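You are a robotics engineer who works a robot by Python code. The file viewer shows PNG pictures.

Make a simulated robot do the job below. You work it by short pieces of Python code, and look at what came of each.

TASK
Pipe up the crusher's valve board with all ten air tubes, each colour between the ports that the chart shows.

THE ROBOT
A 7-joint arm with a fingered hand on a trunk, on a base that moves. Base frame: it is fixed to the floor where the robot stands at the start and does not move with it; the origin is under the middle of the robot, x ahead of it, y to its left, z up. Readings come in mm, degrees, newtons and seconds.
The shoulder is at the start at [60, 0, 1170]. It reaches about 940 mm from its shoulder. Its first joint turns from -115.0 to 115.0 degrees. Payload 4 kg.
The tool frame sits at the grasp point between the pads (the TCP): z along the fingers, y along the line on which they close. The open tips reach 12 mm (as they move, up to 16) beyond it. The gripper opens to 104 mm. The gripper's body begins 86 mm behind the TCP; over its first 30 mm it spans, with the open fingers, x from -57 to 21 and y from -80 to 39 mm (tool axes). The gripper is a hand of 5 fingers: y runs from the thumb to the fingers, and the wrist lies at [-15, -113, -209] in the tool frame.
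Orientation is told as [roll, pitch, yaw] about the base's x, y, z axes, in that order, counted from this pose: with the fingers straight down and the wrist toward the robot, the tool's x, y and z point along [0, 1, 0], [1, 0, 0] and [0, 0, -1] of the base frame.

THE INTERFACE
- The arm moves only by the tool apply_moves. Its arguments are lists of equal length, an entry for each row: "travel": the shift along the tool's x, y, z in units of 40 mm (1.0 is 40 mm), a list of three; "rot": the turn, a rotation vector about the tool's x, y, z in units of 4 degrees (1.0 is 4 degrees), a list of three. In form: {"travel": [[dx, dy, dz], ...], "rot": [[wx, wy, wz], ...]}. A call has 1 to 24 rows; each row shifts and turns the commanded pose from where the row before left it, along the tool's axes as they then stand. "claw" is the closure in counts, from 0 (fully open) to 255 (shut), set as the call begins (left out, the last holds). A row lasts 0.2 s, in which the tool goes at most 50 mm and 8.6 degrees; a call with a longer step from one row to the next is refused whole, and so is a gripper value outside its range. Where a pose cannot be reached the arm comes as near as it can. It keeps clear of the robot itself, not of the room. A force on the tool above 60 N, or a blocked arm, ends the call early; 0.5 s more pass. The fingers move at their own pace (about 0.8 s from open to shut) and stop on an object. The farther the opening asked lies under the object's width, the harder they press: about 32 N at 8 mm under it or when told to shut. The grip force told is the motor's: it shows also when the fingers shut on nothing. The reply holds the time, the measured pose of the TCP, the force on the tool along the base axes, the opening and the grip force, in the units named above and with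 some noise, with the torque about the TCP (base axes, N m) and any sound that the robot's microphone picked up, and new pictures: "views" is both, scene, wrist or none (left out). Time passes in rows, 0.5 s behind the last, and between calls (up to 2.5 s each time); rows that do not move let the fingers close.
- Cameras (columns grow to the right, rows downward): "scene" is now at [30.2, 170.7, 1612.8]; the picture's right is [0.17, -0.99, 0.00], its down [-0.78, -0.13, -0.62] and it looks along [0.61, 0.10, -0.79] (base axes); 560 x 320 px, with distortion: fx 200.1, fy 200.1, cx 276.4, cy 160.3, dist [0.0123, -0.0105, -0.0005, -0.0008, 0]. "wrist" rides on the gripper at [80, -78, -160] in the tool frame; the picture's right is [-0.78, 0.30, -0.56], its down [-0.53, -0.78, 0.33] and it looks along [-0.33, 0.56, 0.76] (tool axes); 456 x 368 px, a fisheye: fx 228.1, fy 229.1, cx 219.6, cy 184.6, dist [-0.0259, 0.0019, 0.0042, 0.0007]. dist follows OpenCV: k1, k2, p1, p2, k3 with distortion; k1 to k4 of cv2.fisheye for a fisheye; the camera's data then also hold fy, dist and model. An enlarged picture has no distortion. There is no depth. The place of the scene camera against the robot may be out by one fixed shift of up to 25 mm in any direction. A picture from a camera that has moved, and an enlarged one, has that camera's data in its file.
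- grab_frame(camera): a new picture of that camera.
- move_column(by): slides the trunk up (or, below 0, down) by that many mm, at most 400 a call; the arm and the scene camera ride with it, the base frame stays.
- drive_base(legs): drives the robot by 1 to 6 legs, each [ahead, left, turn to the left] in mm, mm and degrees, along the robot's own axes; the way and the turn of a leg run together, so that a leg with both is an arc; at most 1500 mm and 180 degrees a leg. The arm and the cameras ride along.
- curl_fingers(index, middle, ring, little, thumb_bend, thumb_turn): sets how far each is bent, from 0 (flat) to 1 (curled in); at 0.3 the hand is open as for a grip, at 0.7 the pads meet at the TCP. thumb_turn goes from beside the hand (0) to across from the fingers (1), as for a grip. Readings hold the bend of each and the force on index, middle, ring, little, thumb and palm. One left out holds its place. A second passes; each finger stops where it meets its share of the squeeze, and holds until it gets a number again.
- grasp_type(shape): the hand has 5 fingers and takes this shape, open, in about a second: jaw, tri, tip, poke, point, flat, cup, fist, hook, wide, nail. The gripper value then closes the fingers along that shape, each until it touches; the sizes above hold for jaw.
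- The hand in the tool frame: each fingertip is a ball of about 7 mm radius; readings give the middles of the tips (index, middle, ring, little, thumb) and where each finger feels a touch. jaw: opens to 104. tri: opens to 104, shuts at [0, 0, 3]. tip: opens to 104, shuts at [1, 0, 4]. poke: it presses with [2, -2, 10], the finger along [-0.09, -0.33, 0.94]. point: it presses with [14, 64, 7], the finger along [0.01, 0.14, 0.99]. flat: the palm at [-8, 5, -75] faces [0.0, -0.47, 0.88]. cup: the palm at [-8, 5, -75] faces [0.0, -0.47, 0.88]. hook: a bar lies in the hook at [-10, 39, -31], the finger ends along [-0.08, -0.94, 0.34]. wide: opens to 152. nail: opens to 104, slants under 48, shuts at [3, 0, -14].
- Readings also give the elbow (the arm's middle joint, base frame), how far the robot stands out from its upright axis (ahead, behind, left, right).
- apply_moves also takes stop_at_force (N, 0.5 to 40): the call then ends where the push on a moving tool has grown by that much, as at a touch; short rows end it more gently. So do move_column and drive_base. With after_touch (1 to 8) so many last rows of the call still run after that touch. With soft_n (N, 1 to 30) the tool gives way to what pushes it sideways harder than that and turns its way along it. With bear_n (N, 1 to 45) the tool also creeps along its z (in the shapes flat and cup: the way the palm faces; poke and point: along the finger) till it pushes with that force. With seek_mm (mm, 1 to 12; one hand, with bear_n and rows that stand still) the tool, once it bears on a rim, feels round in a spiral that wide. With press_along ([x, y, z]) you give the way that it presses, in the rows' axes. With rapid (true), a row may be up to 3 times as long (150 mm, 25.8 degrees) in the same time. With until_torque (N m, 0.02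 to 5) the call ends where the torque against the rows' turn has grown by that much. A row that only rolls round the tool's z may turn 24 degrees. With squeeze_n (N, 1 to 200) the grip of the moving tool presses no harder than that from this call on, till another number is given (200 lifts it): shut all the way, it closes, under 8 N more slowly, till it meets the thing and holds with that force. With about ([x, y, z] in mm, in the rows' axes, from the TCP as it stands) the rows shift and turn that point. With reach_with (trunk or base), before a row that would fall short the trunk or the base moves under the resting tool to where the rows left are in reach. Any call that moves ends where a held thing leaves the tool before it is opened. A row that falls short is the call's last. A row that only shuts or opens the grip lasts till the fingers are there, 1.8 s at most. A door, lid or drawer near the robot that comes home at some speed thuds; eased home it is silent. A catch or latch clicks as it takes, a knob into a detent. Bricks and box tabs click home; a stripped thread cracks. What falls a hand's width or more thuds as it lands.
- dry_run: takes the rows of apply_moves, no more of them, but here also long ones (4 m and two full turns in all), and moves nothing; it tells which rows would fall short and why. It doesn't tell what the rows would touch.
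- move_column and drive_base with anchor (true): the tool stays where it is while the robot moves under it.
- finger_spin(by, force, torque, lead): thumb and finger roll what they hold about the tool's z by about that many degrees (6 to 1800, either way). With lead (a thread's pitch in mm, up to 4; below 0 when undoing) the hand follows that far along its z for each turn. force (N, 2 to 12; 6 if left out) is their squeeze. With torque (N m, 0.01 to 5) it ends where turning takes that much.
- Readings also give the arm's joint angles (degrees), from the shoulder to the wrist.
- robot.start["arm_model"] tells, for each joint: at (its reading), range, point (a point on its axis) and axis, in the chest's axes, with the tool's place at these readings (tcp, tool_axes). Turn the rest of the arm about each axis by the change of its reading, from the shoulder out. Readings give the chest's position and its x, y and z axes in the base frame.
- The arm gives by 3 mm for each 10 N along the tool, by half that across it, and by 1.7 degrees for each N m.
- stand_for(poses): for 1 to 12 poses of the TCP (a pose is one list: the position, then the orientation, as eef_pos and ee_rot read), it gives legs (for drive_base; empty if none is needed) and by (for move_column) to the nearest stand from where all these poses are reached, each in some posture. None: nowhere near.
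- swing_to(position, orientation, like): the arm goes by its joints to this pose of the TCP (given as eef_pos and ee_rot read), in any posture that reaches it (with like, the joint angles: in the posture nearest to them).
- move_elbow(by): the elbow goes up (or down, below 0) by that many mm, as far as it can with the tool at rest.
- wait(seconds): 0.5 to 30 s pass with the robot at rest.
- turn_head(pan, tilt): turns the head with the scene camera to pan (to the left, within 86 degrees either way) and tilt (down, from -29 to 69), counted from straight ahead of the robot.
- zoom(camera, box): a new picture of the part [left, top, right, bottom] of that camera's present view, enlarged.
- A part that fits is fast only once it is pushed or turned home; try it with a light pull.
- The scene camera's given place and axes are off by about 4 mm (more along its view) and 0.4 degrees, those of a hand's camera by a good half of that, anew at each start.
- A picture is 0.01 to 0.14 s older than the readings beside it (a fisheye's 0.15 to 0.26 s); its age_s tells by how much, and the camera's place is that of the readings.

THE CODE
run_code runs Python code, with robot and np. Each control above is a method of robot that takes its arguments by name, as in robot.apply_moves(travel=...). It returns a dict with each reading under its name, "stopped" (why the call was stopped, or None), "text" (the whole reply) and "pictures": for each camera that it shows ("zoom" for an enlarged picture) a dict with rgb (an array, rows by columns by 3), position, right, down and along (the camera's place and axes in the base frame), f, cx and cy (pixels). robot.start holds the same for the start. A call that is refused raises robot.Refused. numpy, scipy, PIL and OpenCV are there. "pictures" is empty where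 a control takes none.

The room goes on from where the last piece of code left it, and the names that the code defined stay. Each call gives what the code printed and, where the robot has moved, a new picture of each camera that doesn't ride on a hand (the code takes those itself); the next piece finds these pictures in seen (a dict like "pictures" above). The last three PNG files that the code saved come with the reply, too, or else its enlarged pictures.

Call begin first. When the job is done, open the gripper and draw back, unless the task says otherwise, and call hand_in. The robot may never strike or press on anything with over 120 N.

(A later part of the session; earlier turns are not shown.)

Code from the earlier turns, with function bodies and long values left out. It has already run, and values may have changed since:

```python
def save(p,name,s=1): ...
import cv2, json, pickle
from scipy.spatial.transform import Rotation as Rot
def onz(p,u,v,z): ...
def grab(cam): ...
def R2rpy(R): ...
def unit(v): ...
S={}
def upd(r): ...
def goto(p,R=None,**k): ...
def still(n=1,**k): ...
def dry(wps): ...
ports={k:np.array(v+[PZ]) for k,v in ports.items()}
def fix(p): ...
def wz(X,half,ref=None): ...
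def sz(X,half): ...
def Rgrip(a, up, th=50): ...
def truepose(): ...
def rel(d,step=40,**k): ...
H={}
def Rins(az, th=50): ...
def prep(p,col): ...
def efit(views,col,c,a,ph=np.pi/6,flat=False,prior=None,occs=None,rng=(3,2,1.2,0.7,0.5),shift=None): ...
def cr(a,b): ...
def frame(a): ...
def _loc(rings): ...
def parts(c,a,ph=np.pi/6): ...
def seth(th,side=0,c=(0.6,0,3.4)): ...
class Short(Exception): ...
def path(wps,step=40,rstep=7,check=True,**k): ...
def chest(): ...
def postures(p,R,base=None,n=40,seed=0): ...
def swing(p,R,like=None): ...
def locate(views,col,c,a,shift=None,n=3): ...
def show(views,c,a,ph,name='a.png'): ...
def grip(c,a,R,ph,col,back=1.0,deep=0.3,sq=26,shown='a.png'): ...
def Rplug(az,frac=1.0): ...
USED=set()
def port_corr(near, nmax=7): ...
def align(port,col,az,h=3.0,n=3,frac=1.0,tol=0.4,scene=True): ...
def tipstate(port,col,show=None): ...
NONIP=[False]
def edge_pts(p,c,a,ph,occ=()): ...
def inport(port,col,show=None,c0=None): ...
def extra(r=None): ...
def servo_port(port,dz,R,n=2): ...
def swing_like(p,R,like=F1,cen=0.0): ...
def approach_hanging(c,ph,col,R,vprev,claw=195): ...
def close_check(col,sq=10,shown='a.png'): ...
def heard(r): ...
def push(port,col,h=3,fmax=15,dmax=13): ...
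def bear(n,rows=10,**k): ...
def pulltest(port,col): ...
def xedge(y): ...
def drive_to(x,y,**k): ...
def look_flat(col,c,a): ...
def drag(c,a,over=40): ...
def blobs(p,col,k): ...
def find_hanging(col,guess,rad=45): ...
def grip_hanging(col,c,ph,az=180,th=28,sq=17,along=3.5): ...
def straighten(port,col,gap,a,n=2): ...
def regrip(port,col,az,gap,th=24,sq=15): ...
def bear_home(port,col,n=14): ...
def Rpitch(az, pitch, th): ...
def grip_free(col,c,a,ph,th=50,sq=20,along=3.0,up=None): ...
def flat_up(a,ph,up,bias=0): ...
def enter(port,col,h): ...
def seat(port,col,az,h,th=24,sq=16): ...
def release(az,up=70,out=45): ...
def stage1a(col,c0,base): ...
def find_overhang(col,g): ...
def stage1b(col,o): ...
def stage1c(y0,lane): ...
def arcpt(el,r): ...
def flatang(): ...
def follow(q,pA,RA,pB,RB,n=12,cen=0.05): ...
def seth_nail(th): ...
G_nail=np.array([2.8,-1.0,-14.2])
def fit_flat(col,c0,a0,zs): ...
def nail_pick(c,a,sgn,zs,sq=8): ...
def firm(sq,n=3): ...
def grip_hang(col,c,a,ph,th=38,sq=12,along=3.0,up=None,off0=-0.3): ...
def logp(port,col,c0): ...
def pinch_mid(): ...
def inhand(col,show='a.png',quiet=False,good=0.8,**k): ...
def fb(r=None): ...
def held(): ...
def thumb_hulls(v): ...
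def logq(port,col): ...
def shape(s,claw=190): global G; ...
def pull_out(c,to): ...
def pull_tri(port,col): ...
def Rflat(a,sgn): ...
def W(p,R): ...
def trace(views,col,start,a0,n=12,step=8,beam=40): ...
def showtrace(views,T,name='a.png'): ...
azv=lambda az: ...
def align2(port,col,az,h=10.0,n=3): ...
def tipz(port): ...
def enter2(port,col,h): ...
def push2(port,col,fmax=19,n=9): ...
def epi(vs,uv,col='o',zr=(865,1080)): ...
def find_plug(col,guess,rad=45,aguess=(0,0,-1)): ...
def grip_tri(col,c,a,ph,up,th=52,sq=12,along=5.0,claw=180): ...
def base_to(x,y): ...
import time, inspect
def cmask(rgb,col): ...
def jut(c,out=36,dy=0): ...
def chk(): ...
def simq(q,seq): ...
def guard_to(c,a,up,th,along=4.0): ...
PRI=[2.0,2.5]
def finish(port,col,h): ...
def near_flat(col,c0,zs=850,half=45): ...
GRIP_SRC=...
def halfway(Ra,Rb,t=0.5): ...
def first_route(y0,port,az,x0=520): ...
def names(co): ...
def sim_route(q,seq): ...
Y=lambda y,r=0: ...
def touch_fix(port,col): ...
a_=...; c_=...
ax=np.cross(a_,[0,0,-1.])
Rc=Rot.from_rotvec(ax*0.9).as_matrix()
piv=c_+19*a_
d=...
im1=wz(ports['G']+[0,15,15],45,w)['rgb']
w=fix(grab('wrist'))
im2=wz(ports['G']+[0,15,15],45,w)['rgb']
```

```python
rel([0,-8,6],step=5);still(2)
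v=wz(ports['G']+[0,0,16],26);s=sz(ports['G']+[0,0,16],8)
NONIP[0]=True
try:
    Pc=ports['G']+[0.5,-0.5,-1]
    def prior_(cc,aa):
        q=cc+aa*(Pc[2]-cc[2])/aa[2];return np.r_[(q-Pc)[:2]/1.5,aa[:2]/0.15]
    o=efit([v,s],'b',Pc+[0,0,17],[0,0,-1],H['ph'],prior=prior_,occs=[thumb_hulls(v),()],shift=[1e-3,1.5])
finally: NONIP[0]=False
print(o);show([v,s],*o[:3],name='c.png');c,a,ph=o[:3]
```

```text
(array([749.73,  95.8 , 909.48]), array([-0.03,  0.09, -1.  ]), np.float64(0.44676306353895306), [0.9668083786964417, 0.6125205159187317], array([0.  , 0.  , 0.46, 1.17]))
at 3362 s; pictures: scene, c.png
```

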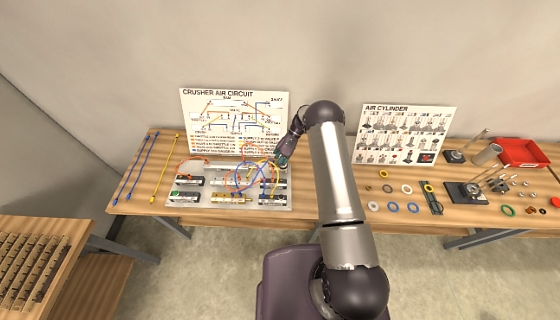

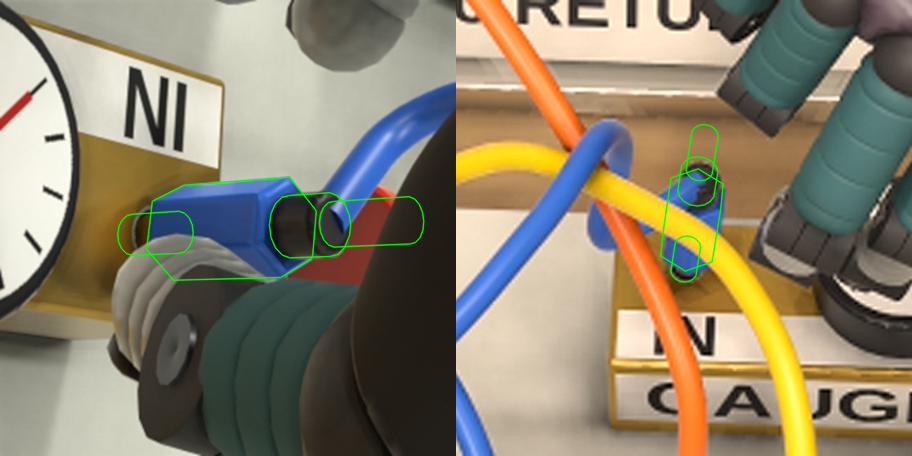

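```python
exec(GRIP_SRC.replace('def grip_tri(','def regrip(').replace('g-45*d-R@G','g-24*d+[0,0,20]-R@G').replace('servo(g-18*d,R,n=1,step=9)','servo(g-10*d+[0,0,2],R,n=1,step=5)'))
NONIP[0]=True
try: ok=regrip('b',c,unit(np.array([-0.02,0.06,-1])),ph,up=azv(255),th=32,along=4.8,deep=0.3,claw=188)
finally: NONIP[0]=False
print(ok);w=fix(grab('wrist'));save(wz(ports['G']+[0,15,15],45,w),'a.png')
```

```text
rpy [-35.02  -2.   165.  ]
  open: along 6.0 off -1.2 y 1.7 q 0.70 moved [-0.15  1.32 -0.33] F [-0.51, -0.1, 0.22]
  open: along 5.9 off -1.2 y 0.3 q 0.73 moved [1.09 1.11 0.17] F [-0.31, -0.78, -0.53]
  open: along 4.1 off 0.6 y -1.1 q 0.75 moved [-0.28  1.16 -0.81] F [-0.12, -0.03, -0.19]
  w 3.2 gf 12.2 tips [8.9, 6.8, 4.2] [-7.7, 6.9, 3.3] [-0.2, -12.1, 3.3] ff 9.1 8.8 11.9 F [-0.55, -0.48, 0.52]
inhand c [ 1.69 -1.73  6.88] theta 29.8 side 1.9 along 3.6 off 0.5 world a [-0.04  0.11 -0.99] q 0.76
True
at 3375 s; pictures: scene, b.png, c.png, a.png
```

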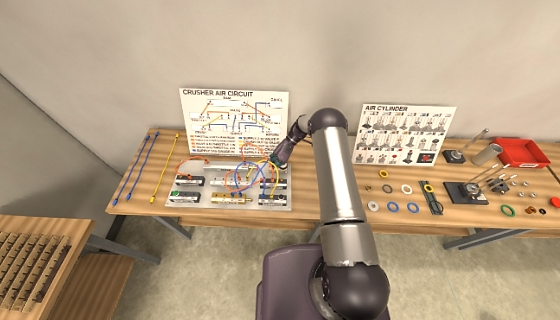

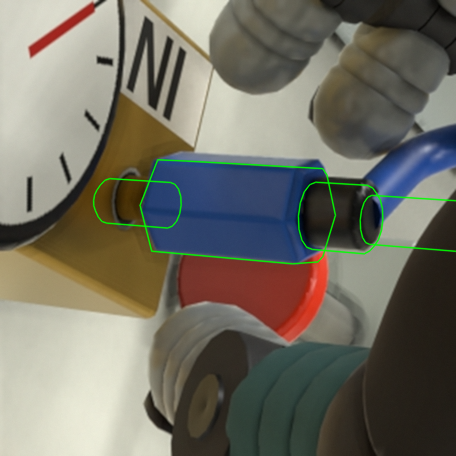

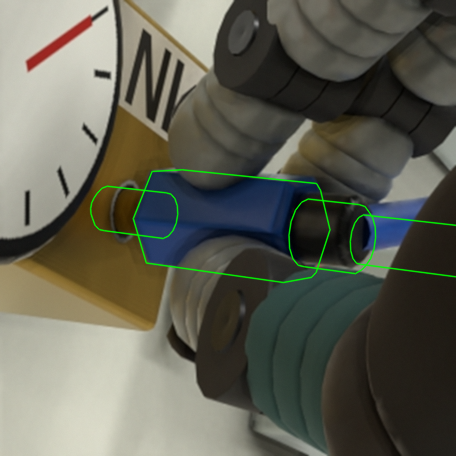

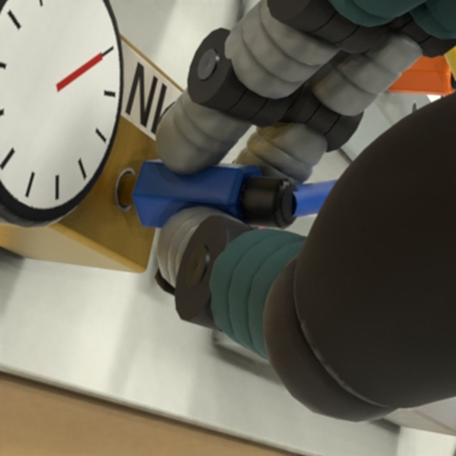

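```python
p_,R_=truepose();c_=p_+R_@H['c'];a_=R_@H['a']
Rc=Rot.from_rotvec(np.cross(a_,[0,0,-1.])*0.7).as_matrix();piv=c_+19*a_
goto(piv+Rc@(S['p']-piv),Rc@S['R'],step=2,rstep=2);still(2);fb()
H['F0']=np.array([-0.3,-0.2,0.1])
sn,gap=push2('G','b',fmax=20,n=11);print(sn,gap)
if sn:
    g=pull_tri('G','b');print(g,S['r']['mean force'])
```

```text
w 3.3 gf 11.7 tips [8.9, 6.8, 4.2] [-7.7, 6.9, 3.3] [1.6, -11.7, 2.6] ff 8.5 8.5 11.8 F [-0.81, -1.4, -0.01]
  push [-0.4 -1.4  3.5] []
  push [ 0.1 -0.5  8. ] []
  push [-1.5 -1.2 10.2] []
  push [-0.6 -1.7 12. ] []
  push [-1.9 -1.9 15.6] []
  push [-1.  -0.3 14.1] ['heard: snap']
  gap 0.6 a [-0.03  0.01 -1.  ] q 0.58 F [-0.64, -1.2, 12.83] G-axis [-2.79 -1.56  2.9 ] []
  w 4.2 gf 11.7 tips [8.9, 5.9, 4.3] [-7.7, 6.9, 3.3] [-1.0, -13.2, 3.7] ff 11.2 11.6 13.8 F [-0.64, -1.2, 12.83]
True 0.6015586606927172
  gap 0.7 a [ 0.03  0.1  -0.99] q 0.58 F [3.01, 2.14, -4.39] G-axis [-2.64 -0.67  4.89] []
0.7481877543142446 [3.01, 2.14, -4.39]
at 3384 s; pictures: scene, c.png
```

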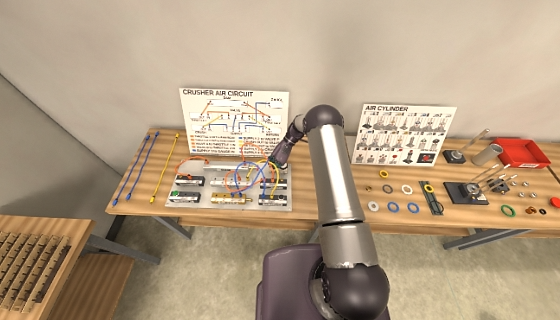

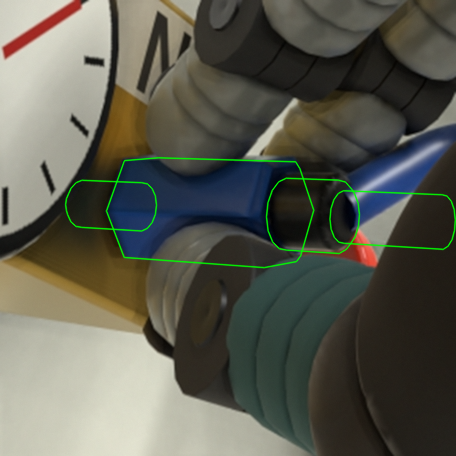

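```python
rel([0.8,0.5,-1.5]);still(4,claw=190);USED.add('G');fb()
rel(azv(255)*8+[0,0,14],step=4);print(S['r']['contact_force'])
rel(azv(260)*25+[0,0,30],step=7);print(S['r']['contact_force'])
rel([0,-70,70],step=20);still(2)
w=fix(grab('wrist'));save(wz(ports['G']+[0,5,15],30,w),'a.png');save(sz(np.array([660,200,940.]),45),'b.png');print(S['p'],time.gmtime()[3:5])
```

```text
w 27.4 gf 0.1 tips [9.2, 20.0, 3.8] [-8.6, 20.0, 4.1] [-0.3, -21.9, 4.3] ff 0.1 0.0 0.0 F [1.12, -0.41, -2.24]
[1.8, -0.3, -4.7]
[-0.3, 0.4, 0.0]
[ 739.    -9.9 1024.8] (6, 24)
at 3393 s; pictures: scene, a.png, b.png
```

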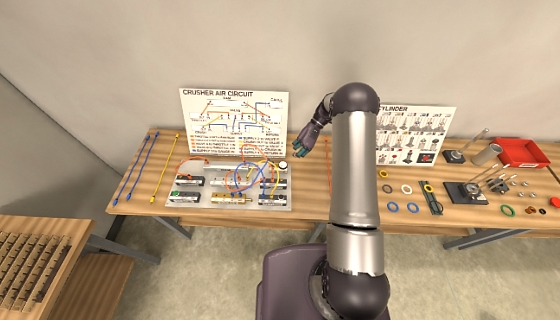

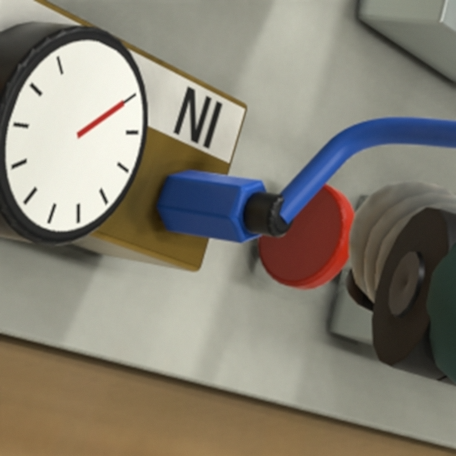

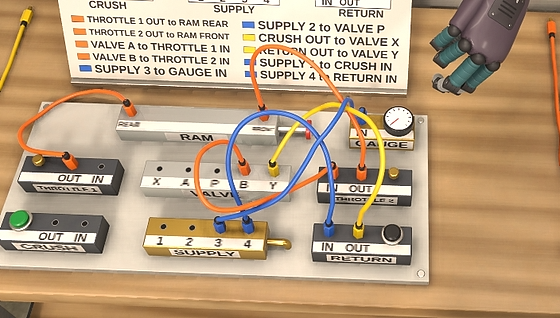

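```python
path([([640,-60,1150],Rins(200,20)),([560,-60,1150],Y(90))],step=30);print(S['r']['joint angles'])
r=drive_to(10,-60);r=drive_to(10,550);print(r['stopped'],chest()[0]);shape('nail',190)
path([([560,720,1020],Y(90)),([585,750,945],Y(90))],step=30);still(2);print(S['r']['joint angles'])
save(sz(np.array([720,720,860.]),42),'a.png')
c0=near_flat('b',np.array([598,750,856.]));print(c0)
c,a,q_=fit_flat('b',c0,np.array([-1,0,0.]),850)
```

```text
[-1.6, 19.2, -22.3, 116.5, -134.8, -68.9, 43.6]
None [   5.8  562.1 1272.5]
[-13.4, 64.5, -8.9, 76.0, -118.0, -52.2, 54.9]
[597.97 751.11 856.  ]
flat plug [597.1  750.91 856.  ] [-1.    0.02  0.  ] [0.8896260261535645]
at 3409 s; pictures: scene, a.png, c.png
```

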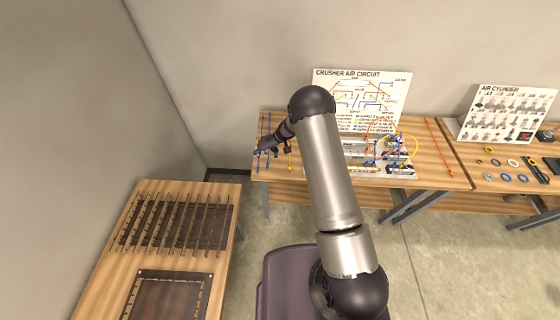

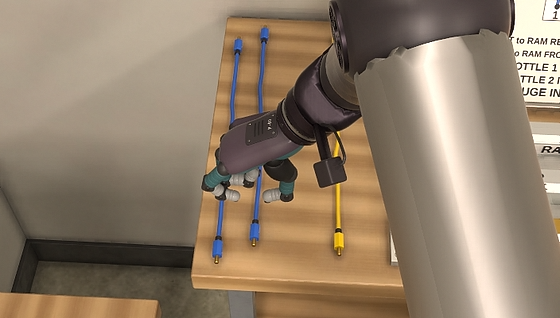

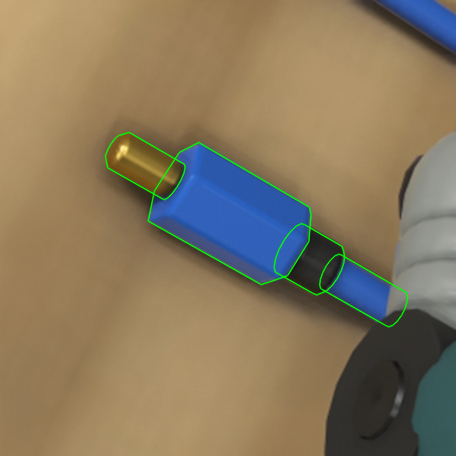

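```python
def pick_and_jut(col,c,a,out=50,dy=0):
    path([(c+[0,0,45],Rflat(a,1))],step=15);still(2)
    c,a,q_=fit_flat(col,c,a,850)
    ok=nail_pick(c,a,1,850);print(ok,S['p'])
    if not ok: raise Exception('no pick')
    g=jut(c,out,dy=dy);print(g)
    shape('tri',180)
    path([([g[0]+40,g[1]-7,950],Y(90,10))],step=20);still(3)
    return find_plug(col,g+[2,0,-8],25,(-1,0,-0.4))
c,a,ph=pick_and_jut('b',c,a,52,-35);print(xedge(c[1])-c[0],S['r']['joint angles'])
```

```text
flat plug [597.41 751.85 856.  ] [-1.    0.02 -0.  ] [0.8934147357940674]
[ 0.55 -1.03  5.81] [-0.04, 0.31, -0.06]
  w 23.7 gf 0.1 tips [2.0, 19.5, -14.1]  [2.5, -20.4, -15.2] ff 2.7 0.0 0.3 F [-0.28, 0.17, 1.61]
[ 0.53 -0.99  2.14]
  w 9.6 gf 5.5 tips [3.6, 10.9, -13.3]  [3.4, -13.6, -14.4] ff 6.2 0.0 4.5 F [0.01, 0.95, 3.01]
  w 8.4 gf 5.2 tips [3.6, 10.9, -13.3]  [3.4, -13.6, -14.4] ff 3.7 0.0 3.5 F [0.2, 0.8, 0.3]
  w 7.3 gf 8.0 tips [4.2, 8.5, -14.5]  [3.4, -13.6, -14.4] ff 6.7 0.1 6.5 F [0.33, 0.32, -0.23]
True [600.  750.4 858.6]
plug about [597.57 750.04 872.63]
  w 7.0 gf 7.8 tips [4.3, 9.4, -12.8]  [3.4, -13.6, -14.4] ff 6.5 0.0 6.4 F [-0.4, -0.1, -0.3]
  w 6.5 gf 8.2 tips [3.3, 9.4, -13.5]  [2.6, -12.8, -14.6] ff 7.1 0.1 6.7 F [0.32, 0.07, -0.11]
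[474.79 716.85 848.  ]
plug c [476.16 706.81 841.36] a [-0.95 -0.09 -0.3 ] q [0.95 0.86] shift [ 0.    0.   -0.57  0.42]
50.228327971314 [-10.9, 60.8, -10.9, 86.3, -119.7, -58.4, 54.2]
at 3436 s; pictures: scene, a.png, c.png
```

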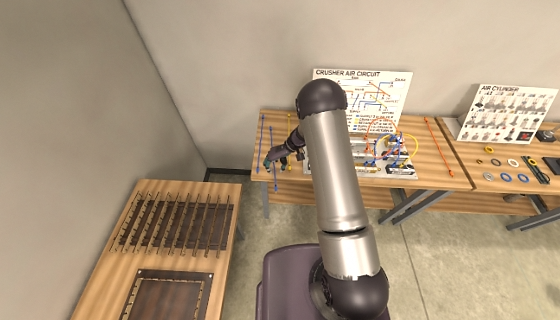

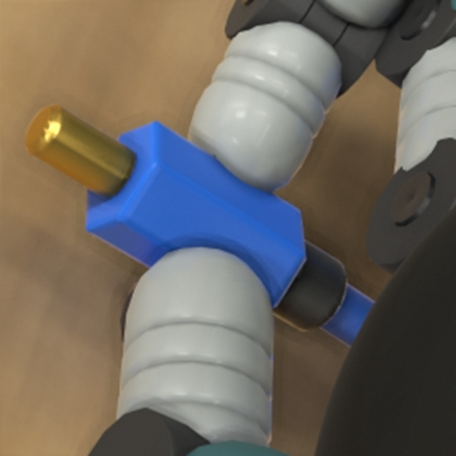

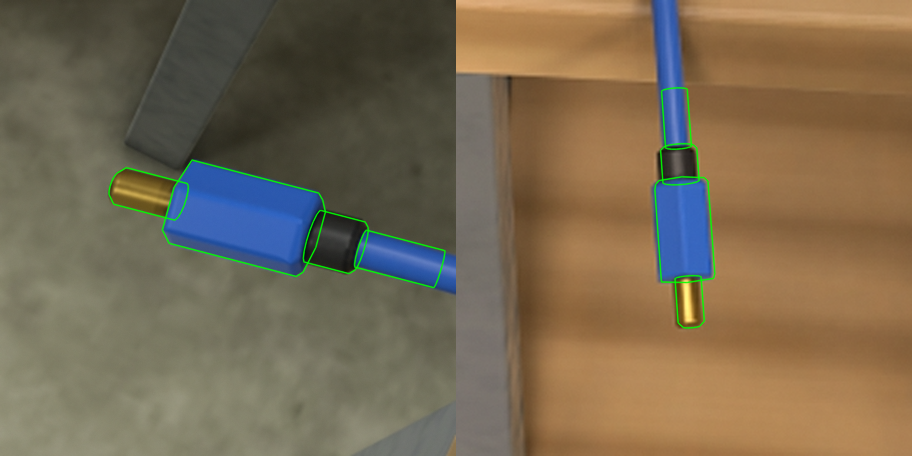

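```python
ok=grip_tri('b',c,a,ph,up=[0,0,1],th=43,along=2.2,deep=0.2);print(ok,S['r']['joint angles'])
```

```text
rpy [29.73  0.   95.14]
  open: along 3.0 off 1.0 y 1.1 q 0.95 moved [-0.65  0.27 -0.04] F [0.13, 0.41, 0.33]
  open: along 3.8 off 0.8 y -1.0 q 0.98 moved [0.03 0.59 0.78] F [-0.32, 0.25, -0.43]
  open: along 1.9 off 0.3 y -0.1 q 0.99 moved [-1.01  0.09  0.45] F [0.05, -0.39, 0.04]
  w 2.2 gf 11.9 tips [8.5, 11.1, 4.8] [-8.8, 11.0, 3.8] [0.2, -10.0, 4.1] ff 5.7 6.0 12.4 F [-0.1, 0.0, 0.15]
inhand c [0.11 2.67 5.94] theta 39.3 side -0.4 along 1.4 off 1.0 world a [-0.93 -0.09 -0.35] q 0.92
False [-10.8, 84.0, -11.8, 63.0, -127.6, -74.4, 67.7]
at 3448 s; pictures: scene, b.png, c.png
```

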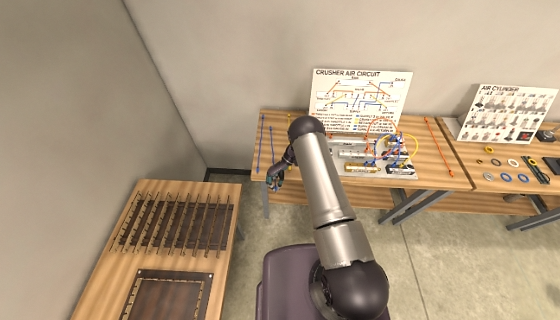

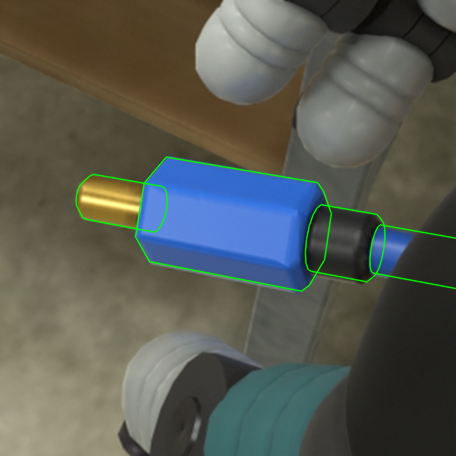

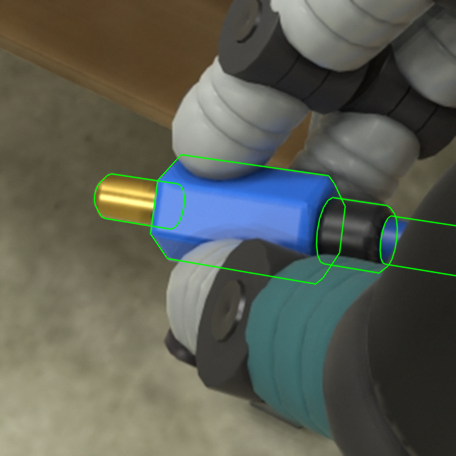

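```python
def first_carry(col,port,y0,az=80):
    P=ports[port];Rh=Y(az-95,6);th=H['th']+7;Ru=Rins(az,th)
    wA=[W([520,y0,930],Y(90,22)),W([600,y0-5,1080],Y(80,15)),W([620,y0-15,1272],Y(50,12)),W([560,650,1272],Rh)]
    wB=[W([490,610,1265],Rh),W([445,P[1]+200,1190],Rh),W([436,P[1]+110,1090],Rh),W([436,P[1]+70,1015],Rh)]
    def wc(Ru): return [W([505,P[1]+55,1005],halfway(Rh,Ru)),W([P[0]-15,P[1]+38,975],Ru),W([P[0],P[1]+22,938],Ru)]
    t=dry(wA+wB+wc(Ru)+[W(P+[0,0,15],Ru)])
    if not t.startswith('every'): raise Short(t[:300])
    path(wA,step=22,rstep=5);chk();print(S['r']['joint angles'])
    path(wB,step=26,rstep=5);chk();print(S['r']['joint angles'])
    inhand(col,'b.png',good=0.55)
    path(wc(Rplug(az,0.6)),step=15,rstep=5);chk();still(1);print(S['r']['joint angles'])
    inhand(col,'c.png',good=0.55);save(fix(grab('wrist')),'a.png')
first_carry('b','S2',707)
```

```text
w 3.1 gf 7.7 tips [9.9, 9.1, 3.8] [-9.9, 10.3, 4.9] [1.3, -9.4, 3.6] ff 3.3 6.0 8.0 F [0.5, -0.3, -0.2]
[-75.4, 35.1, -86.8, 102.7, -133.6, -41.3, 173.0]
  w 3.7 gf 11.1 tips [9.4, 8.2, 2.8] [-7.9, 12.2, 4.0] [1.3, -9.4, 3.6] ff 2.3 10.5 10.5 F [0.7, -0.3, -1.0]
[-6.5, 49.3, -50.4, 126.6, -59.7, -50.4, 64.6]
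inhand c [-0.25  0.15  6.43] theta 55.0 side 12.1 along 0.4 off 3.1 world a [ 0.42  0.77 -0.47] q 0.93
STOPPED: stopped in row 9: the held thing left the tool; the commanded pose is now the measured one
  w 0.0 gf 9.0 tips [8.6, 5.2, 5.8] [-8.8, 4.9, 4.5] [0.5, -4.5, 3.5] ff 0.0 0.0 0.1 F [0.2, 0.5, 0.0]
Traceback (most recent call last):
  File "code356", line 13, in <module>
    first_carry('b','S2',707)
    ~~~~~~~~~~~^^^^^^^^^^^^^^
  File "code356", line 11, in first_carry
    path(wc(Rplug(az,0.6)),step=15,rstep=5);chk();still(1);print(S['r']['joint angles'])
                                            ~~~^^
  File "code273", line 3, in chk
    if not held(): raise Exception('lost')
                   ^^^^^^^^^^^^^^^^^^^^^^^
Exception: lost
at 3464 s; pictures: scene, b.png
```

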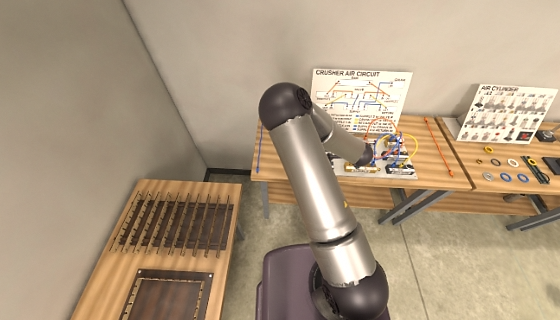

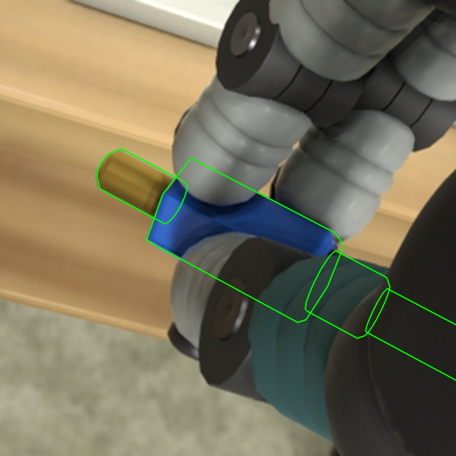

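```python
print(S['p']);rel([-60,20,90],step=25);shape('nail',190)
path([([430,380,1120],Y(30,10))],step=30);still(2);print(S['r']['joint angles'])
w=fix(grab('wrist'));save(cv2.resize(w['rgb'],None,fx=2,fy=2),'a.png')
```

```text
[ 500.6  367.  1008.2]
[6.9, 37.7, -48.3, 108.5, -108.0, -72.8, 62.9]
at 3472 s; pictures: scene, a.png
```

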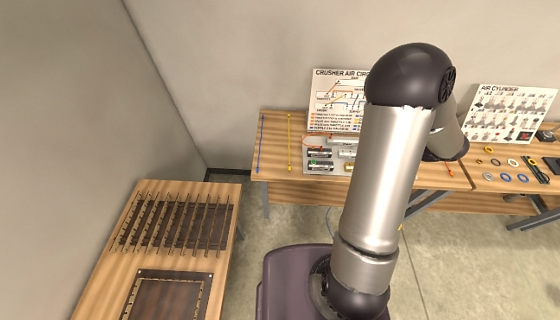

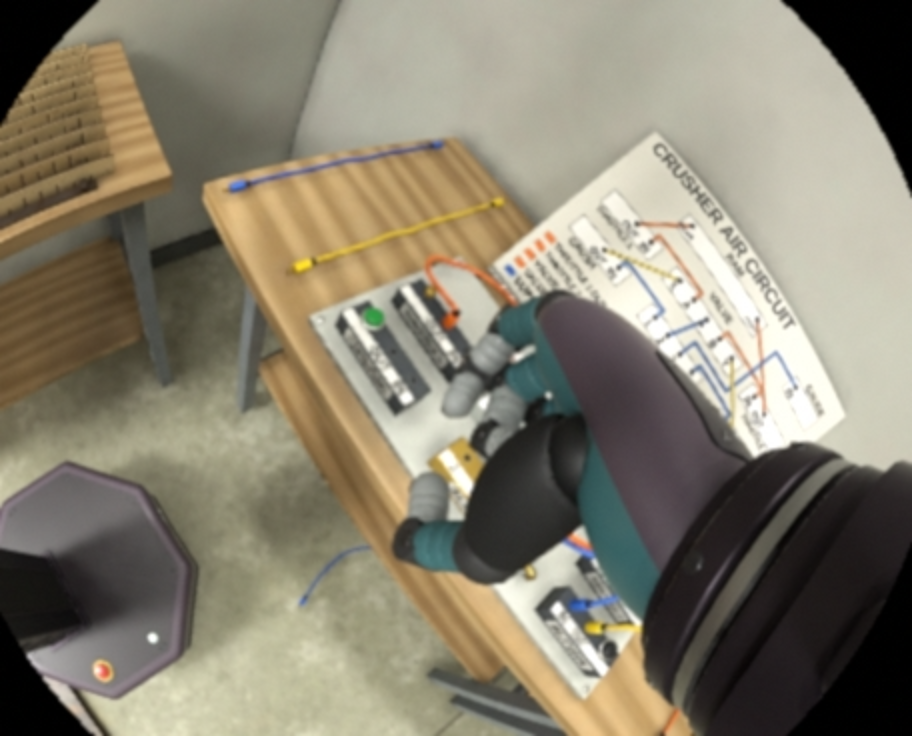

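```python
PB=onz(w,151.5,301,6);print(PB,onz(w,184,274,3))
vB=wz(PB,8,w);v2=wz(onz(w,170,278,3),30,w);save(np.hstack([vB['rgb'],v2['rgb']]),'a.png')
```

```text
[441.39 222.7    6.  ] [692.46 232.4    3.  ]
at 3472 s; pictures: a.png
```

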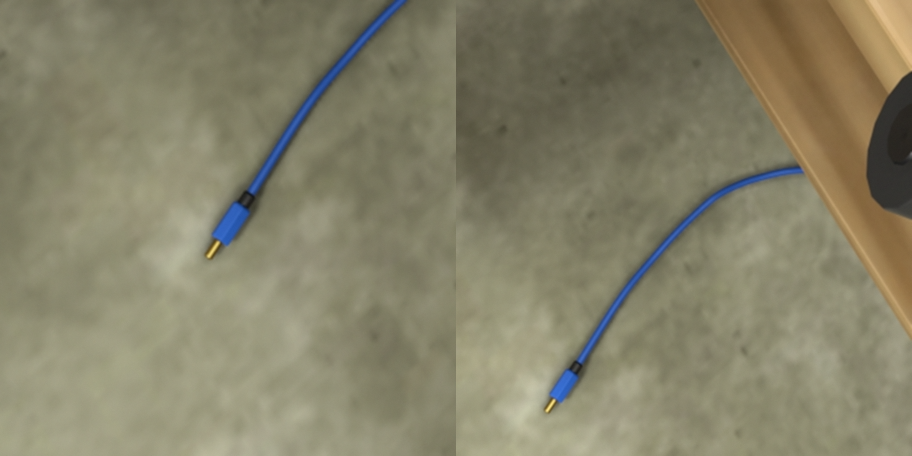

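```python
aB=unit(onz(vB,208,259,6)-onz(vB,250,193,6));cB=onz(vB,231,224,6);print(cB,aB,R2rpy(Rflat(aB,1)))
Rf=Rflat(aB,1)
r=drive_to(10,500)
r=swing_like([370,210,1050],Rf,[50,55,0,105,-110,-50,-20]);print(S['r']['joint angles'],S['r']['elbow'])
path([([370,210,950],Rf)],step=35);print(S['r']['joint angles'],S['r']['elbow'])
assert S['r']['elbow'][0]<390
for by in (-400,-370): r=upd(robot.move_column(by=by))
print(r['stopped'],S['p'],chest()[0])
path([(cB+[-10,0,85],Rf)],step=25);still(2);print(S['r']['joint angles'],S['r']['elbow'])
c,a,q_=fit_flat('b',near_flat('b',cB,0),aB,0)
w=fix(grab('wrist'));save(cv2.resize(w['rgb'],None,fx=2,fy=2),'a.png');save(sz(np.array([700,200,0.]),30),'b.png')
```

```text
[441.76 222.77   6.  ] [-0.94 -0.33  0.  ] [  0.     0.   109.34]
[35.2, 51.7, -19.6, 82.4, -154.1, -86.2, 7.2] [292.9, 336.8, 1489.2]
[32.3, 64.7, -23.8, 80.4, -145.6, -78.6, 1.1] [338.0, 329.9, 1422.5]
None [371.7 212.7 180.2] [  8.9 497.4 503. ]
[31.0, 80.5, -21.0, 62.9, -141.3, -78.3, 7.6] [366.6, 317.6, 561.4]
flat plug [441.27 224.91   6.  ] [-0.95 -0.31  0.  ] [0.9354047179222107]
at 3490 s; pictures: scene, c.png, a.png, b.png
```

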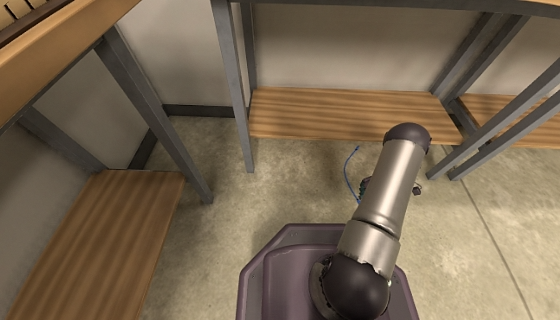

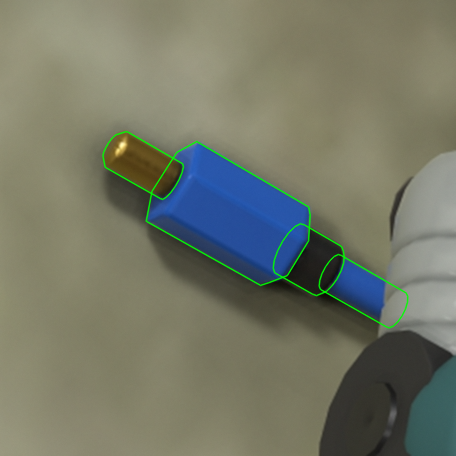

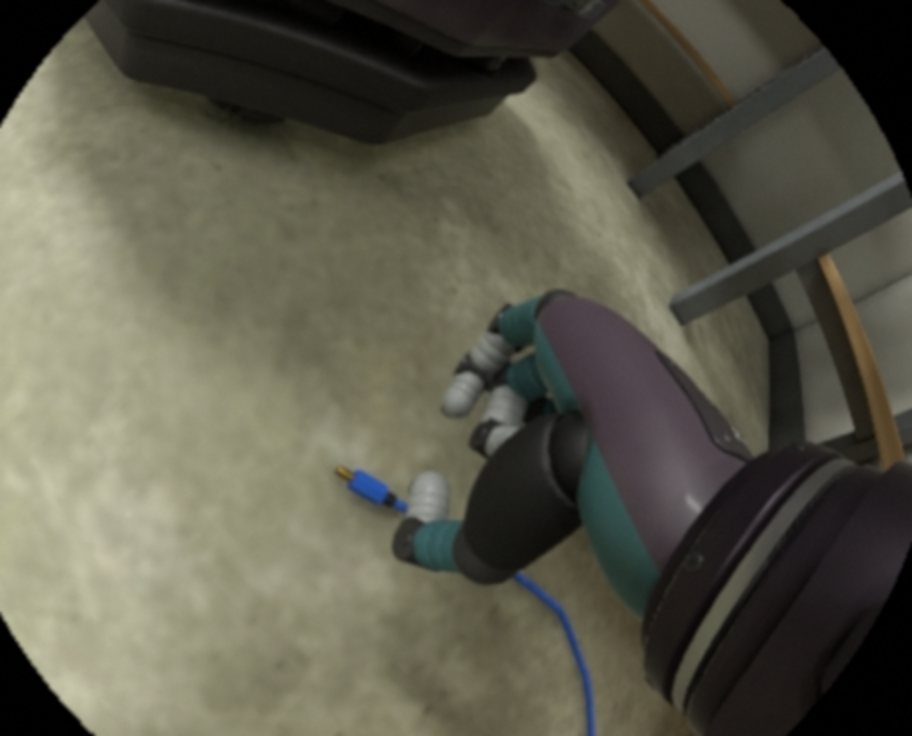

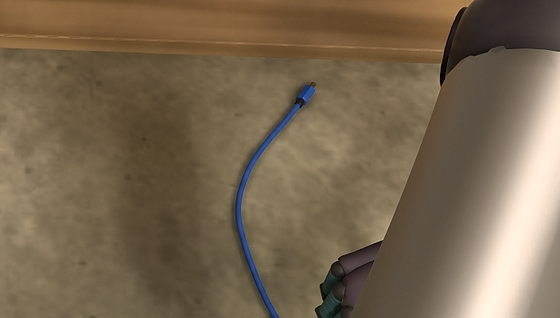

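```python
Rr=Rflat(a,-1);print(R2rpy(Rr))
for base in ([10,500,500],[10,560,500],[0,420,500]):
    for o in postures(c+[0,0,14],Rr,base=base,n=25)[:4]:print(base,o[0].round(),round(o[1]),o[2].round())
print(dry([(c+[0,0,95],Y(40)),(c+[0,0,95],Y(-20)),(c+[0,0,95],Rr),(c+[0,0,-8],Rr)])[:400])
```

```text
[  0.     0.   -72.03]
[10, 500, 500] [ 28.  77.   0.  99.  48. -34.  -5.] 53 [371. 339. 578.]
[10, 500, 500] [ 10.  80. -19.  99.  39. -22.  23.] 53 [410. 440. 560.]
[10, 500, 500] [ -2.  86. -32.  99.  14. -16.  62.] 53 [419. 513. 525.]
[10, 500, 500] [-27. 112. -60.  99. 133.  30. -22.] 31 [360. 646. 372.]
[10, 560, 500] [ 47.  79.  13.  93.  46. -38. -24.] 59 [305. 308. 568.]
[10, 560, 500] [ 19.  80. -19.  93.  33. -20.  20.] 59 [396. 445. 559.]
[10, 560, 500] [  8.  86. -32.  93.   7. -15.  60.] 59 [416. 511. 527.]
[10, 560, 500] [-15. 110. -61.  93. 135.  30. -32.] 29 [388. 643. 382.]
[0, 420, 500] [ 22.  77.   7. 103.  56. -42.  -7.] 49 [376. 290. 577.]
[0, 420, 500] [ -7.  81. -23. 103.  49. -18.  29.] 49 [403. 463. 552.]
[0, 420, 500] [-17.  87. -33. 103.  23. -11.  65.] 49 [393. 522. 521.]
[0, 420, 500] [-40. 108. -55. 103. 124.  26.  -8.] 40 [316. 630. 390.]
every row is in reach
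fingertips at the last pose, as now bent (base frame): [[449.0, 208.0, 12.0], [431.0, 228.0, 45.0], [415.0, 226.0, 53.0], [404.0, 224.0, 60.0], [436.0, 248.0, 13.0]]
at 3490 s; pictures: scene
```

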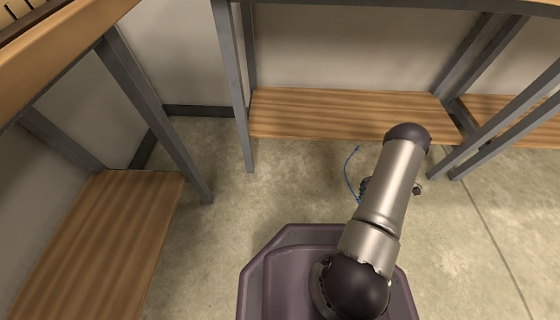

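```python
b1=(0,330,500);b2=(0,330,1370);b3=(120,60,1370)
q0=postures(c+[0,0,14],Rr,base=b1,n=20)
for o in q0[:3]:print(o[0].round(),round(o[1]))
seqF=[(c+[0,0,-5],Rr,b1),((405,200,150),Y(-50,-15),b1),((400,150,300),Y(20,-45),b1),((410,80,400),Y(75,-82),b1),((410,80,1270),Y(75,-82),b2)]
qq=sim_route(q0[0][0],seqF)
qq=sim_route(qq,[((410,80,1270),Y(75,-82),b2),((470,-75,1190),Y(90,-82),(60,150,1370)),((620,-75,1140),Y(90,-75),b3),((730,-75,1060),Y(90,-60),b3),((800,-75,940),Y(90,-40),b3),((825,-75,862),Y(90,-25),b3)])
```

```text
[ 13.  78.  13. 104.  65. -49.  -5.] 48
[-47.  98. -46. 104. 107.  14.   9.] 48
[-32.  86. -31. 104.  62.  -6.  38.] 48
[405 200 150] [  5.  54.   2. 123.  70. -40. -29.] 0.0 [342. 306. 705.]
[400 150 300] [  5.  31. -21. 145.  -8. -50. -46.] 0.0 [238. 312. 801.]
[410  80 400] [ 56.  39. -14. 123. -88. -92. -66.] 0.0 [183. 145. 772.]
[ 410   80 1270] [ 65.  38.  -4. 123. -91. -86. -66.] 0.0 [ 152.  132. 1645.]
[ 470  -75 1190] [  66.   54.   -1.  112. -105.  -87.  -72.] 0.0 [ 235. -112. 1574.]
[ 620  -75 1140] [ 53.  58.   8. 114. -89. -71. -73.] 0.0 [ 358. -181. 1553.]
[ 730  -75 1060] [ 37.  68.   4.  91. -87. -59. -48.] 0.0 [ 439. -136. 1503.]
[800 -75 940] [ 18.  87. -15.  58. -90. -61. -10.] 0.0 [ 512.  -52. 1387.]
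[825 -75 862] [ 19. 112. -42.  13. -85. -68.  30.] 0.0 [ 488.  -45. 1239.]
at 3490 s; pictures: none, as the robot has not moved
```

```python
r=base_to(0,340)
path([(c+[0,0,110],Y(40)),(c+[0,0,110],Y(-20)),(c+[0,0,95],Rr)],step=25);print(S['r']['joint angles'],S['r']['elbow'])
path([(c+[0,0,45],Rr)],step=15);still(2)
c,a,q_=fit_flat('b',near_flat('b',c,0),a,0)
wL=[((405,200,150),Y(-50,-15)),((420,130,300),Y(20,-45)),((410,80,400),Y(75,-82))]
print(dry([(c+[0,0,-5],Rflat(a,-1))]+wL)[:300])
```

```text
[-11.1, 64.2, -14.4, 113.9, 76.2, -23.8, 1.0] [371.8, 403.5, 653.3]
flat plug [440.62 226.33   6.  ] [-0.95 -0.31 -0.  ] [0.7978581190109253]
every row is in reach
fingertips at the last pose, as now bent (base frame): [[401.0, 102.0, 400.0], [365.0, 86.0, 416.0], [358.0, 84.0, 433.0], [353.0, 85.0, 445.0], [389.0, 62.0, 400.0]]
at 3503 s; pictures: scene, c.png
```

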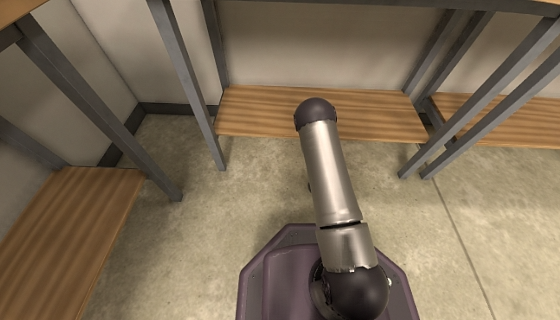

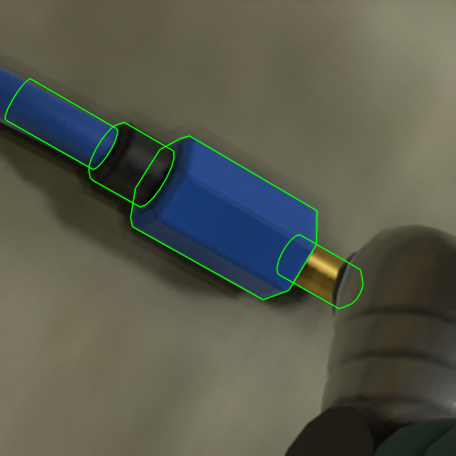

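```python
ok=nail_pick(c,a,-1,0);print(ok,S['p'])
if ok:
    path(wL,step=25,rstep=7);chk();print(S['r']['joint angles'],S['r']['elbow'],S['r']['stands out'])
    assert S['r']['elbow'][0]<400
    for by in (400,400,30): r=upd(robot.move_column(by=by));chk()
    print(S['p'],chest()[0]);save(wz(S['p']+S['R']@G_nail,30),'b.png');save(fix(grab('wrist')),'c.png')
```

```text
[-0.27  0.65  6.72] [-0.59, 0.08, -0.02]
  w 24.0 gf 0.0 tips [2.5, 18.7, -14.3]  [2.1, -20.0, -14.9] ff 1.9 0.1 0.8 F [-0.31, -0.14, 1.18]
[0.46 0.72 1.36]
  w 10.3 gf 5.2 tips [2.8, 10.7, -14.2]  [3.0, -13.1, -15.7] ff 4.8 0.0 4.2 F [-0.17, -0.99, 2.6]
  w 9.9 gf 5.3 tips [2.8, 10.7, -14.2]  [3.2, -12.8, -15.6] ff 3.5 0.1 3.2 F [0.8, -0.4, 0.6]
  w 8.1 gf 7.0 tips [4.6, 10.0, -13.2]  [3.2, -12.8, -15.6] ff 6.6 0.0 5.8 F [-0.01, -0.21, 0.09]
True [437.2 224.8   8.3]
  w 5.8 gf 8.2 tips [2.5, 8.8, -12.9]  [2.3, -13.1, -14.6] ff 7.7 0.1 6.8 F [-0.5, -0.5, -0.4]
[37.2, 46.8, -37.4, 120.5, -80.3, -107.7, -63.5] [263.9, 187.7, 741.9] [410.0, 276.0, 276.0, 383.0]
  w 6.5 gf 7.7 tips [3.8, 9.4, -13.9]  [2.3, -13.1, -14.6] ff 7.7 0.1 7.4 F [0.4, -0.1, -0.6]
  w 6.1 gf 8.5 tips [3.8, 9.4, -13.9]  [3.1, -13.0, -15.1] ff 7.3 0.0 6.7 F [0.5, -0.4, -0.9]
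  w 6.1 gf 8.5 tips [3.8, 9.4, -13.9]  [3.1, -13.0, -15.1] ff 7.4 0.0 6.8 F [-0.4, -0.4, -0.8]
[ 410.1   79.4 1228.3] [   0.7  341.2 1328.9]
at 3533 s; pictures: scene, a.png, b.png, c.png
```

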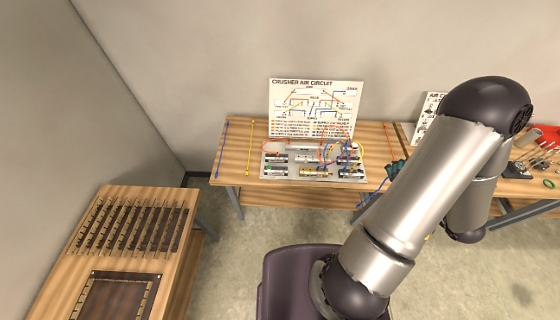

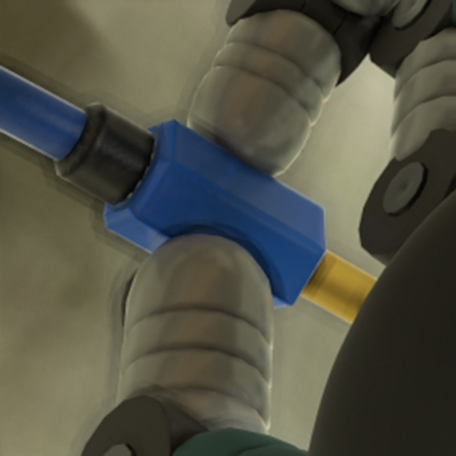

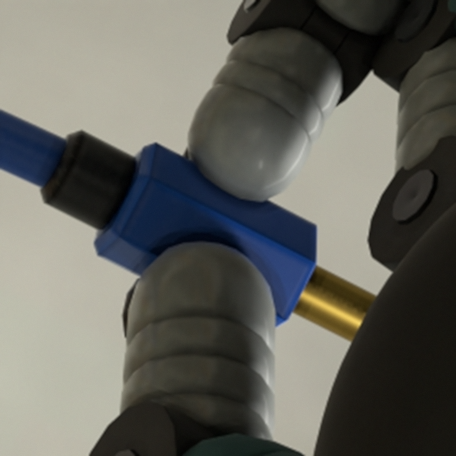

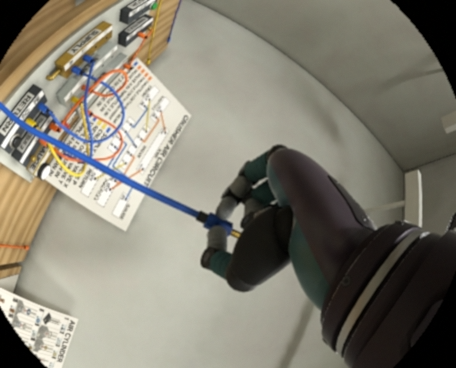

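```python
r=drive_to(20,186);chk()
path([((465,-70,1190),Y(88,-82)),((610,-70,1150),Y(90,-78))],step=22);chk();print(S['r']['joint angles'])
r=base_to(170,50);chk();print(S['r']['joint angles'])
wD=[((725,-70,1065),Y(90,-62)),((795,-70,945),Y(90,-42)),((815,-70,864),Y(90,-25))]
print(dry(wD)[:300])
path(wD,step=20);chk()
save(sz(np.array([640,-70,860.]),48),'a.png');save(fix(grab('wrist')),'c.png')
```

```text
w 6.1 gf 7.8 tips [3.8, 9.4, -13.9]  [3.1, -13.0, -15.1] ff 7.3 0.0 6.6 F [-0.1, 0.0, 0.4]
  w 6.1 gf 8.3 tips [3.8, 9.4, -13.9]  [3.1, -13.0, -15.1] ff 7.5 0.1 6.9 F [-0.3, -0.4, 0.1]
[39.1, 61.2, -13.6, 87.2, -83.0, -88.7, -49.5]
  w 6.1 gf 8.0 tips [3.8, 9.4, -13.9]  [3.1, -13.0, -15.1] ff 7.7 0.0 7.3 F [0.6, 0.4, -0.6]
[38.1, 51.0, -15.5, 125.6, -85.4, -92.4, -77.7]
every row is in reach
fingertips at the last pose, as now bent (base frame): [[806.0, -62.0, 876.0], [798.0, -72.0, 921.0], [811.0, -74.0, 934.0], [820.0, -76.0, 944.0], [807.0, -84.0, 877.0]]
  w 6.8 gf 8.1 tips [3.1, 10.2, -12.8]  [2.4, -12.3, -14.8] ff 8.3 0.0 8.7 F [-0.3, -0.7, 0.9]
at 3549 s; pictures: scene, a.png, c.png
```

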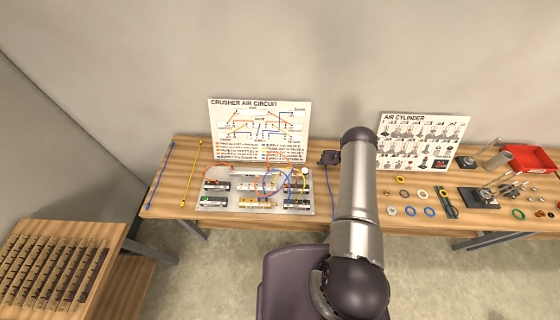

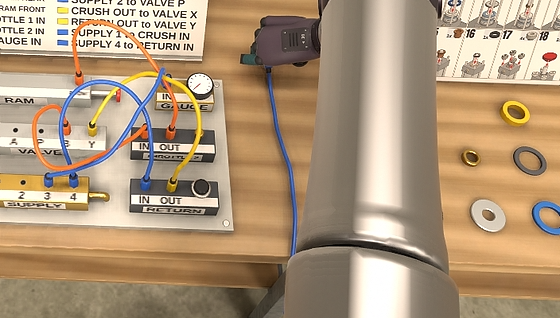

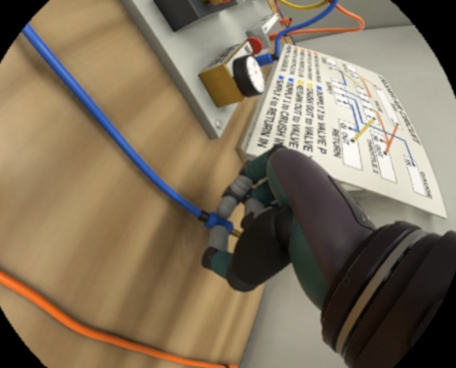

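```python
rel([12,0,-15],step=6);still(4,claw=185);rel([-10,0,50],step=12);rel([-60,0,60],step=25)
r=drive_to(10,90);shape('tri',180)
r=swing_like([490,-80,1050],Y(90,10),[30,60,0,85,-135,-60,35])
path([([490,-85,950],Y(90,10))],step=25);still(3);print(S['r']['joint angles'],chest()[0])
c,a,ph=find_plug('b',[448,-78,838],35,(-1,0,-0.4));print(xedge(c[1])-c[0])
```

```text
[24.6, 74.0, -11.1, 68.3, -140.9, -72.9, 39.3] [   9.4   88.6 1331.1]
plug c [443.79 -57.57 836.66] a [-0.93  0.14 -0.34] q [0.99 0.64] shift [ 0.   -0.    0.13  0.55]
52.0311578312768
at 3566 s; pictures: scene, c.png
```

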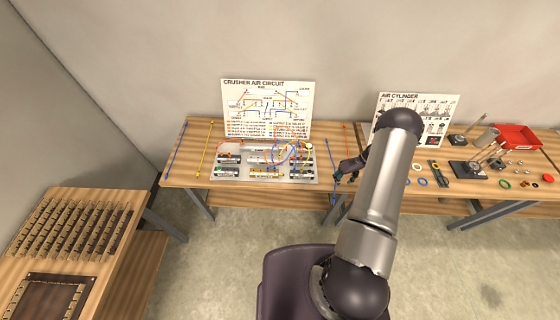

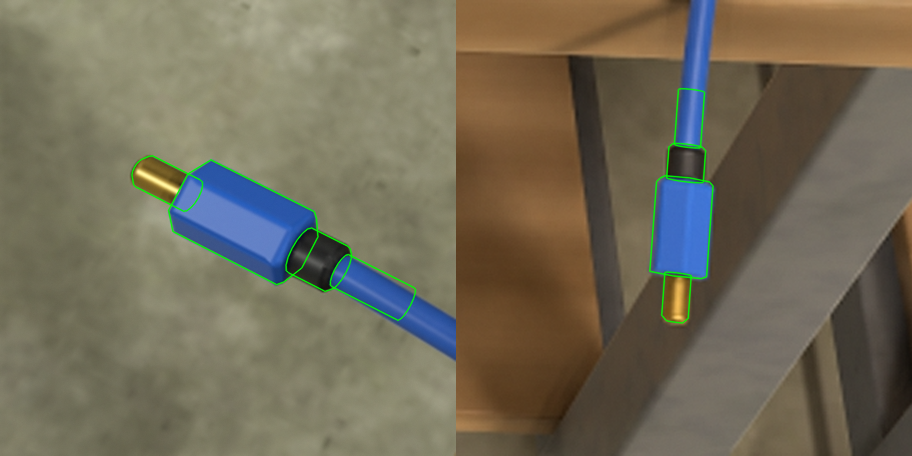

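```python
r=base_to(10,160)
Rg=Rgrip(a,[0,0,1],43);print(R2rpy(Rg))
wS=[W([480,-40,890],Y(65,30)),W([512,40,905],Y(25,32)),W([520,160,908],Y(3,32)),W([524,330,912],Y(0,30))]
wI=[W([560,350,945],Y(0,-10)),W([588,328,935],Rins(88,42)),W([588,309,907],Rins(88,42))]
print(dry([W(c,Rg)]+wS+wI)[:400])
cp,CA=chest();_=sim_route(np.array(S['r']['joint angles']),[(S['p'],S['R'],cp)]+[(p_,R_,cp) for p_,R_ in [W(c,Rg)]+wS+wI])
```

```text
[27.23  0.   81.15]
every row is in reach
fingertips at the last pose, as now bent (base frame): [[609.0, 317.0, 901.0], [610.0, 304.0, 913.0], [581.0, 333.0, 968.0], [580.0, 328.0, 980.0], [564.0, 313.0, 907.0]]
[445. -59. 840.] [  20.  105.  -47.   40. -108.  -96.   49.] 0.0 [ 387.   42. 1238.]
[481. -41. 893.] [  20.   98.  -43.   46. -104.  -96.   62.] 0.0 [ 396.   42. 1282.]
[512.  38. 908.] [ 17.  83. -26.  78. -89. -72.  71.] 0.0 [ 402.   56. 1373.]
[519. 158. 911.] [ 16.  74.  -5. 101. -61. -49.  55.] 0.0 [ 393.   67. 1428.]
[523. 328. 915.] [ -0.  73.   9. 106. -24. -41.  34.] 0.0 [ 403.  158. 1435.]
[559. 351. 948.] [-55.  71. -32.  96.  34.  -5.  11.] 0.0 [ 258.  429. 1447.]
[587. 331. 937.] [-71.  97. -59.  74.  17.  32.  38.] 0.0 [ 182.  486. 1288.]
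[587. 312. 909.] [-66.  95. -50.  74.  -1.  29.  51.] 0.0 [ 211.  476. 1298.]
at 3568 s; pictures: scene
```

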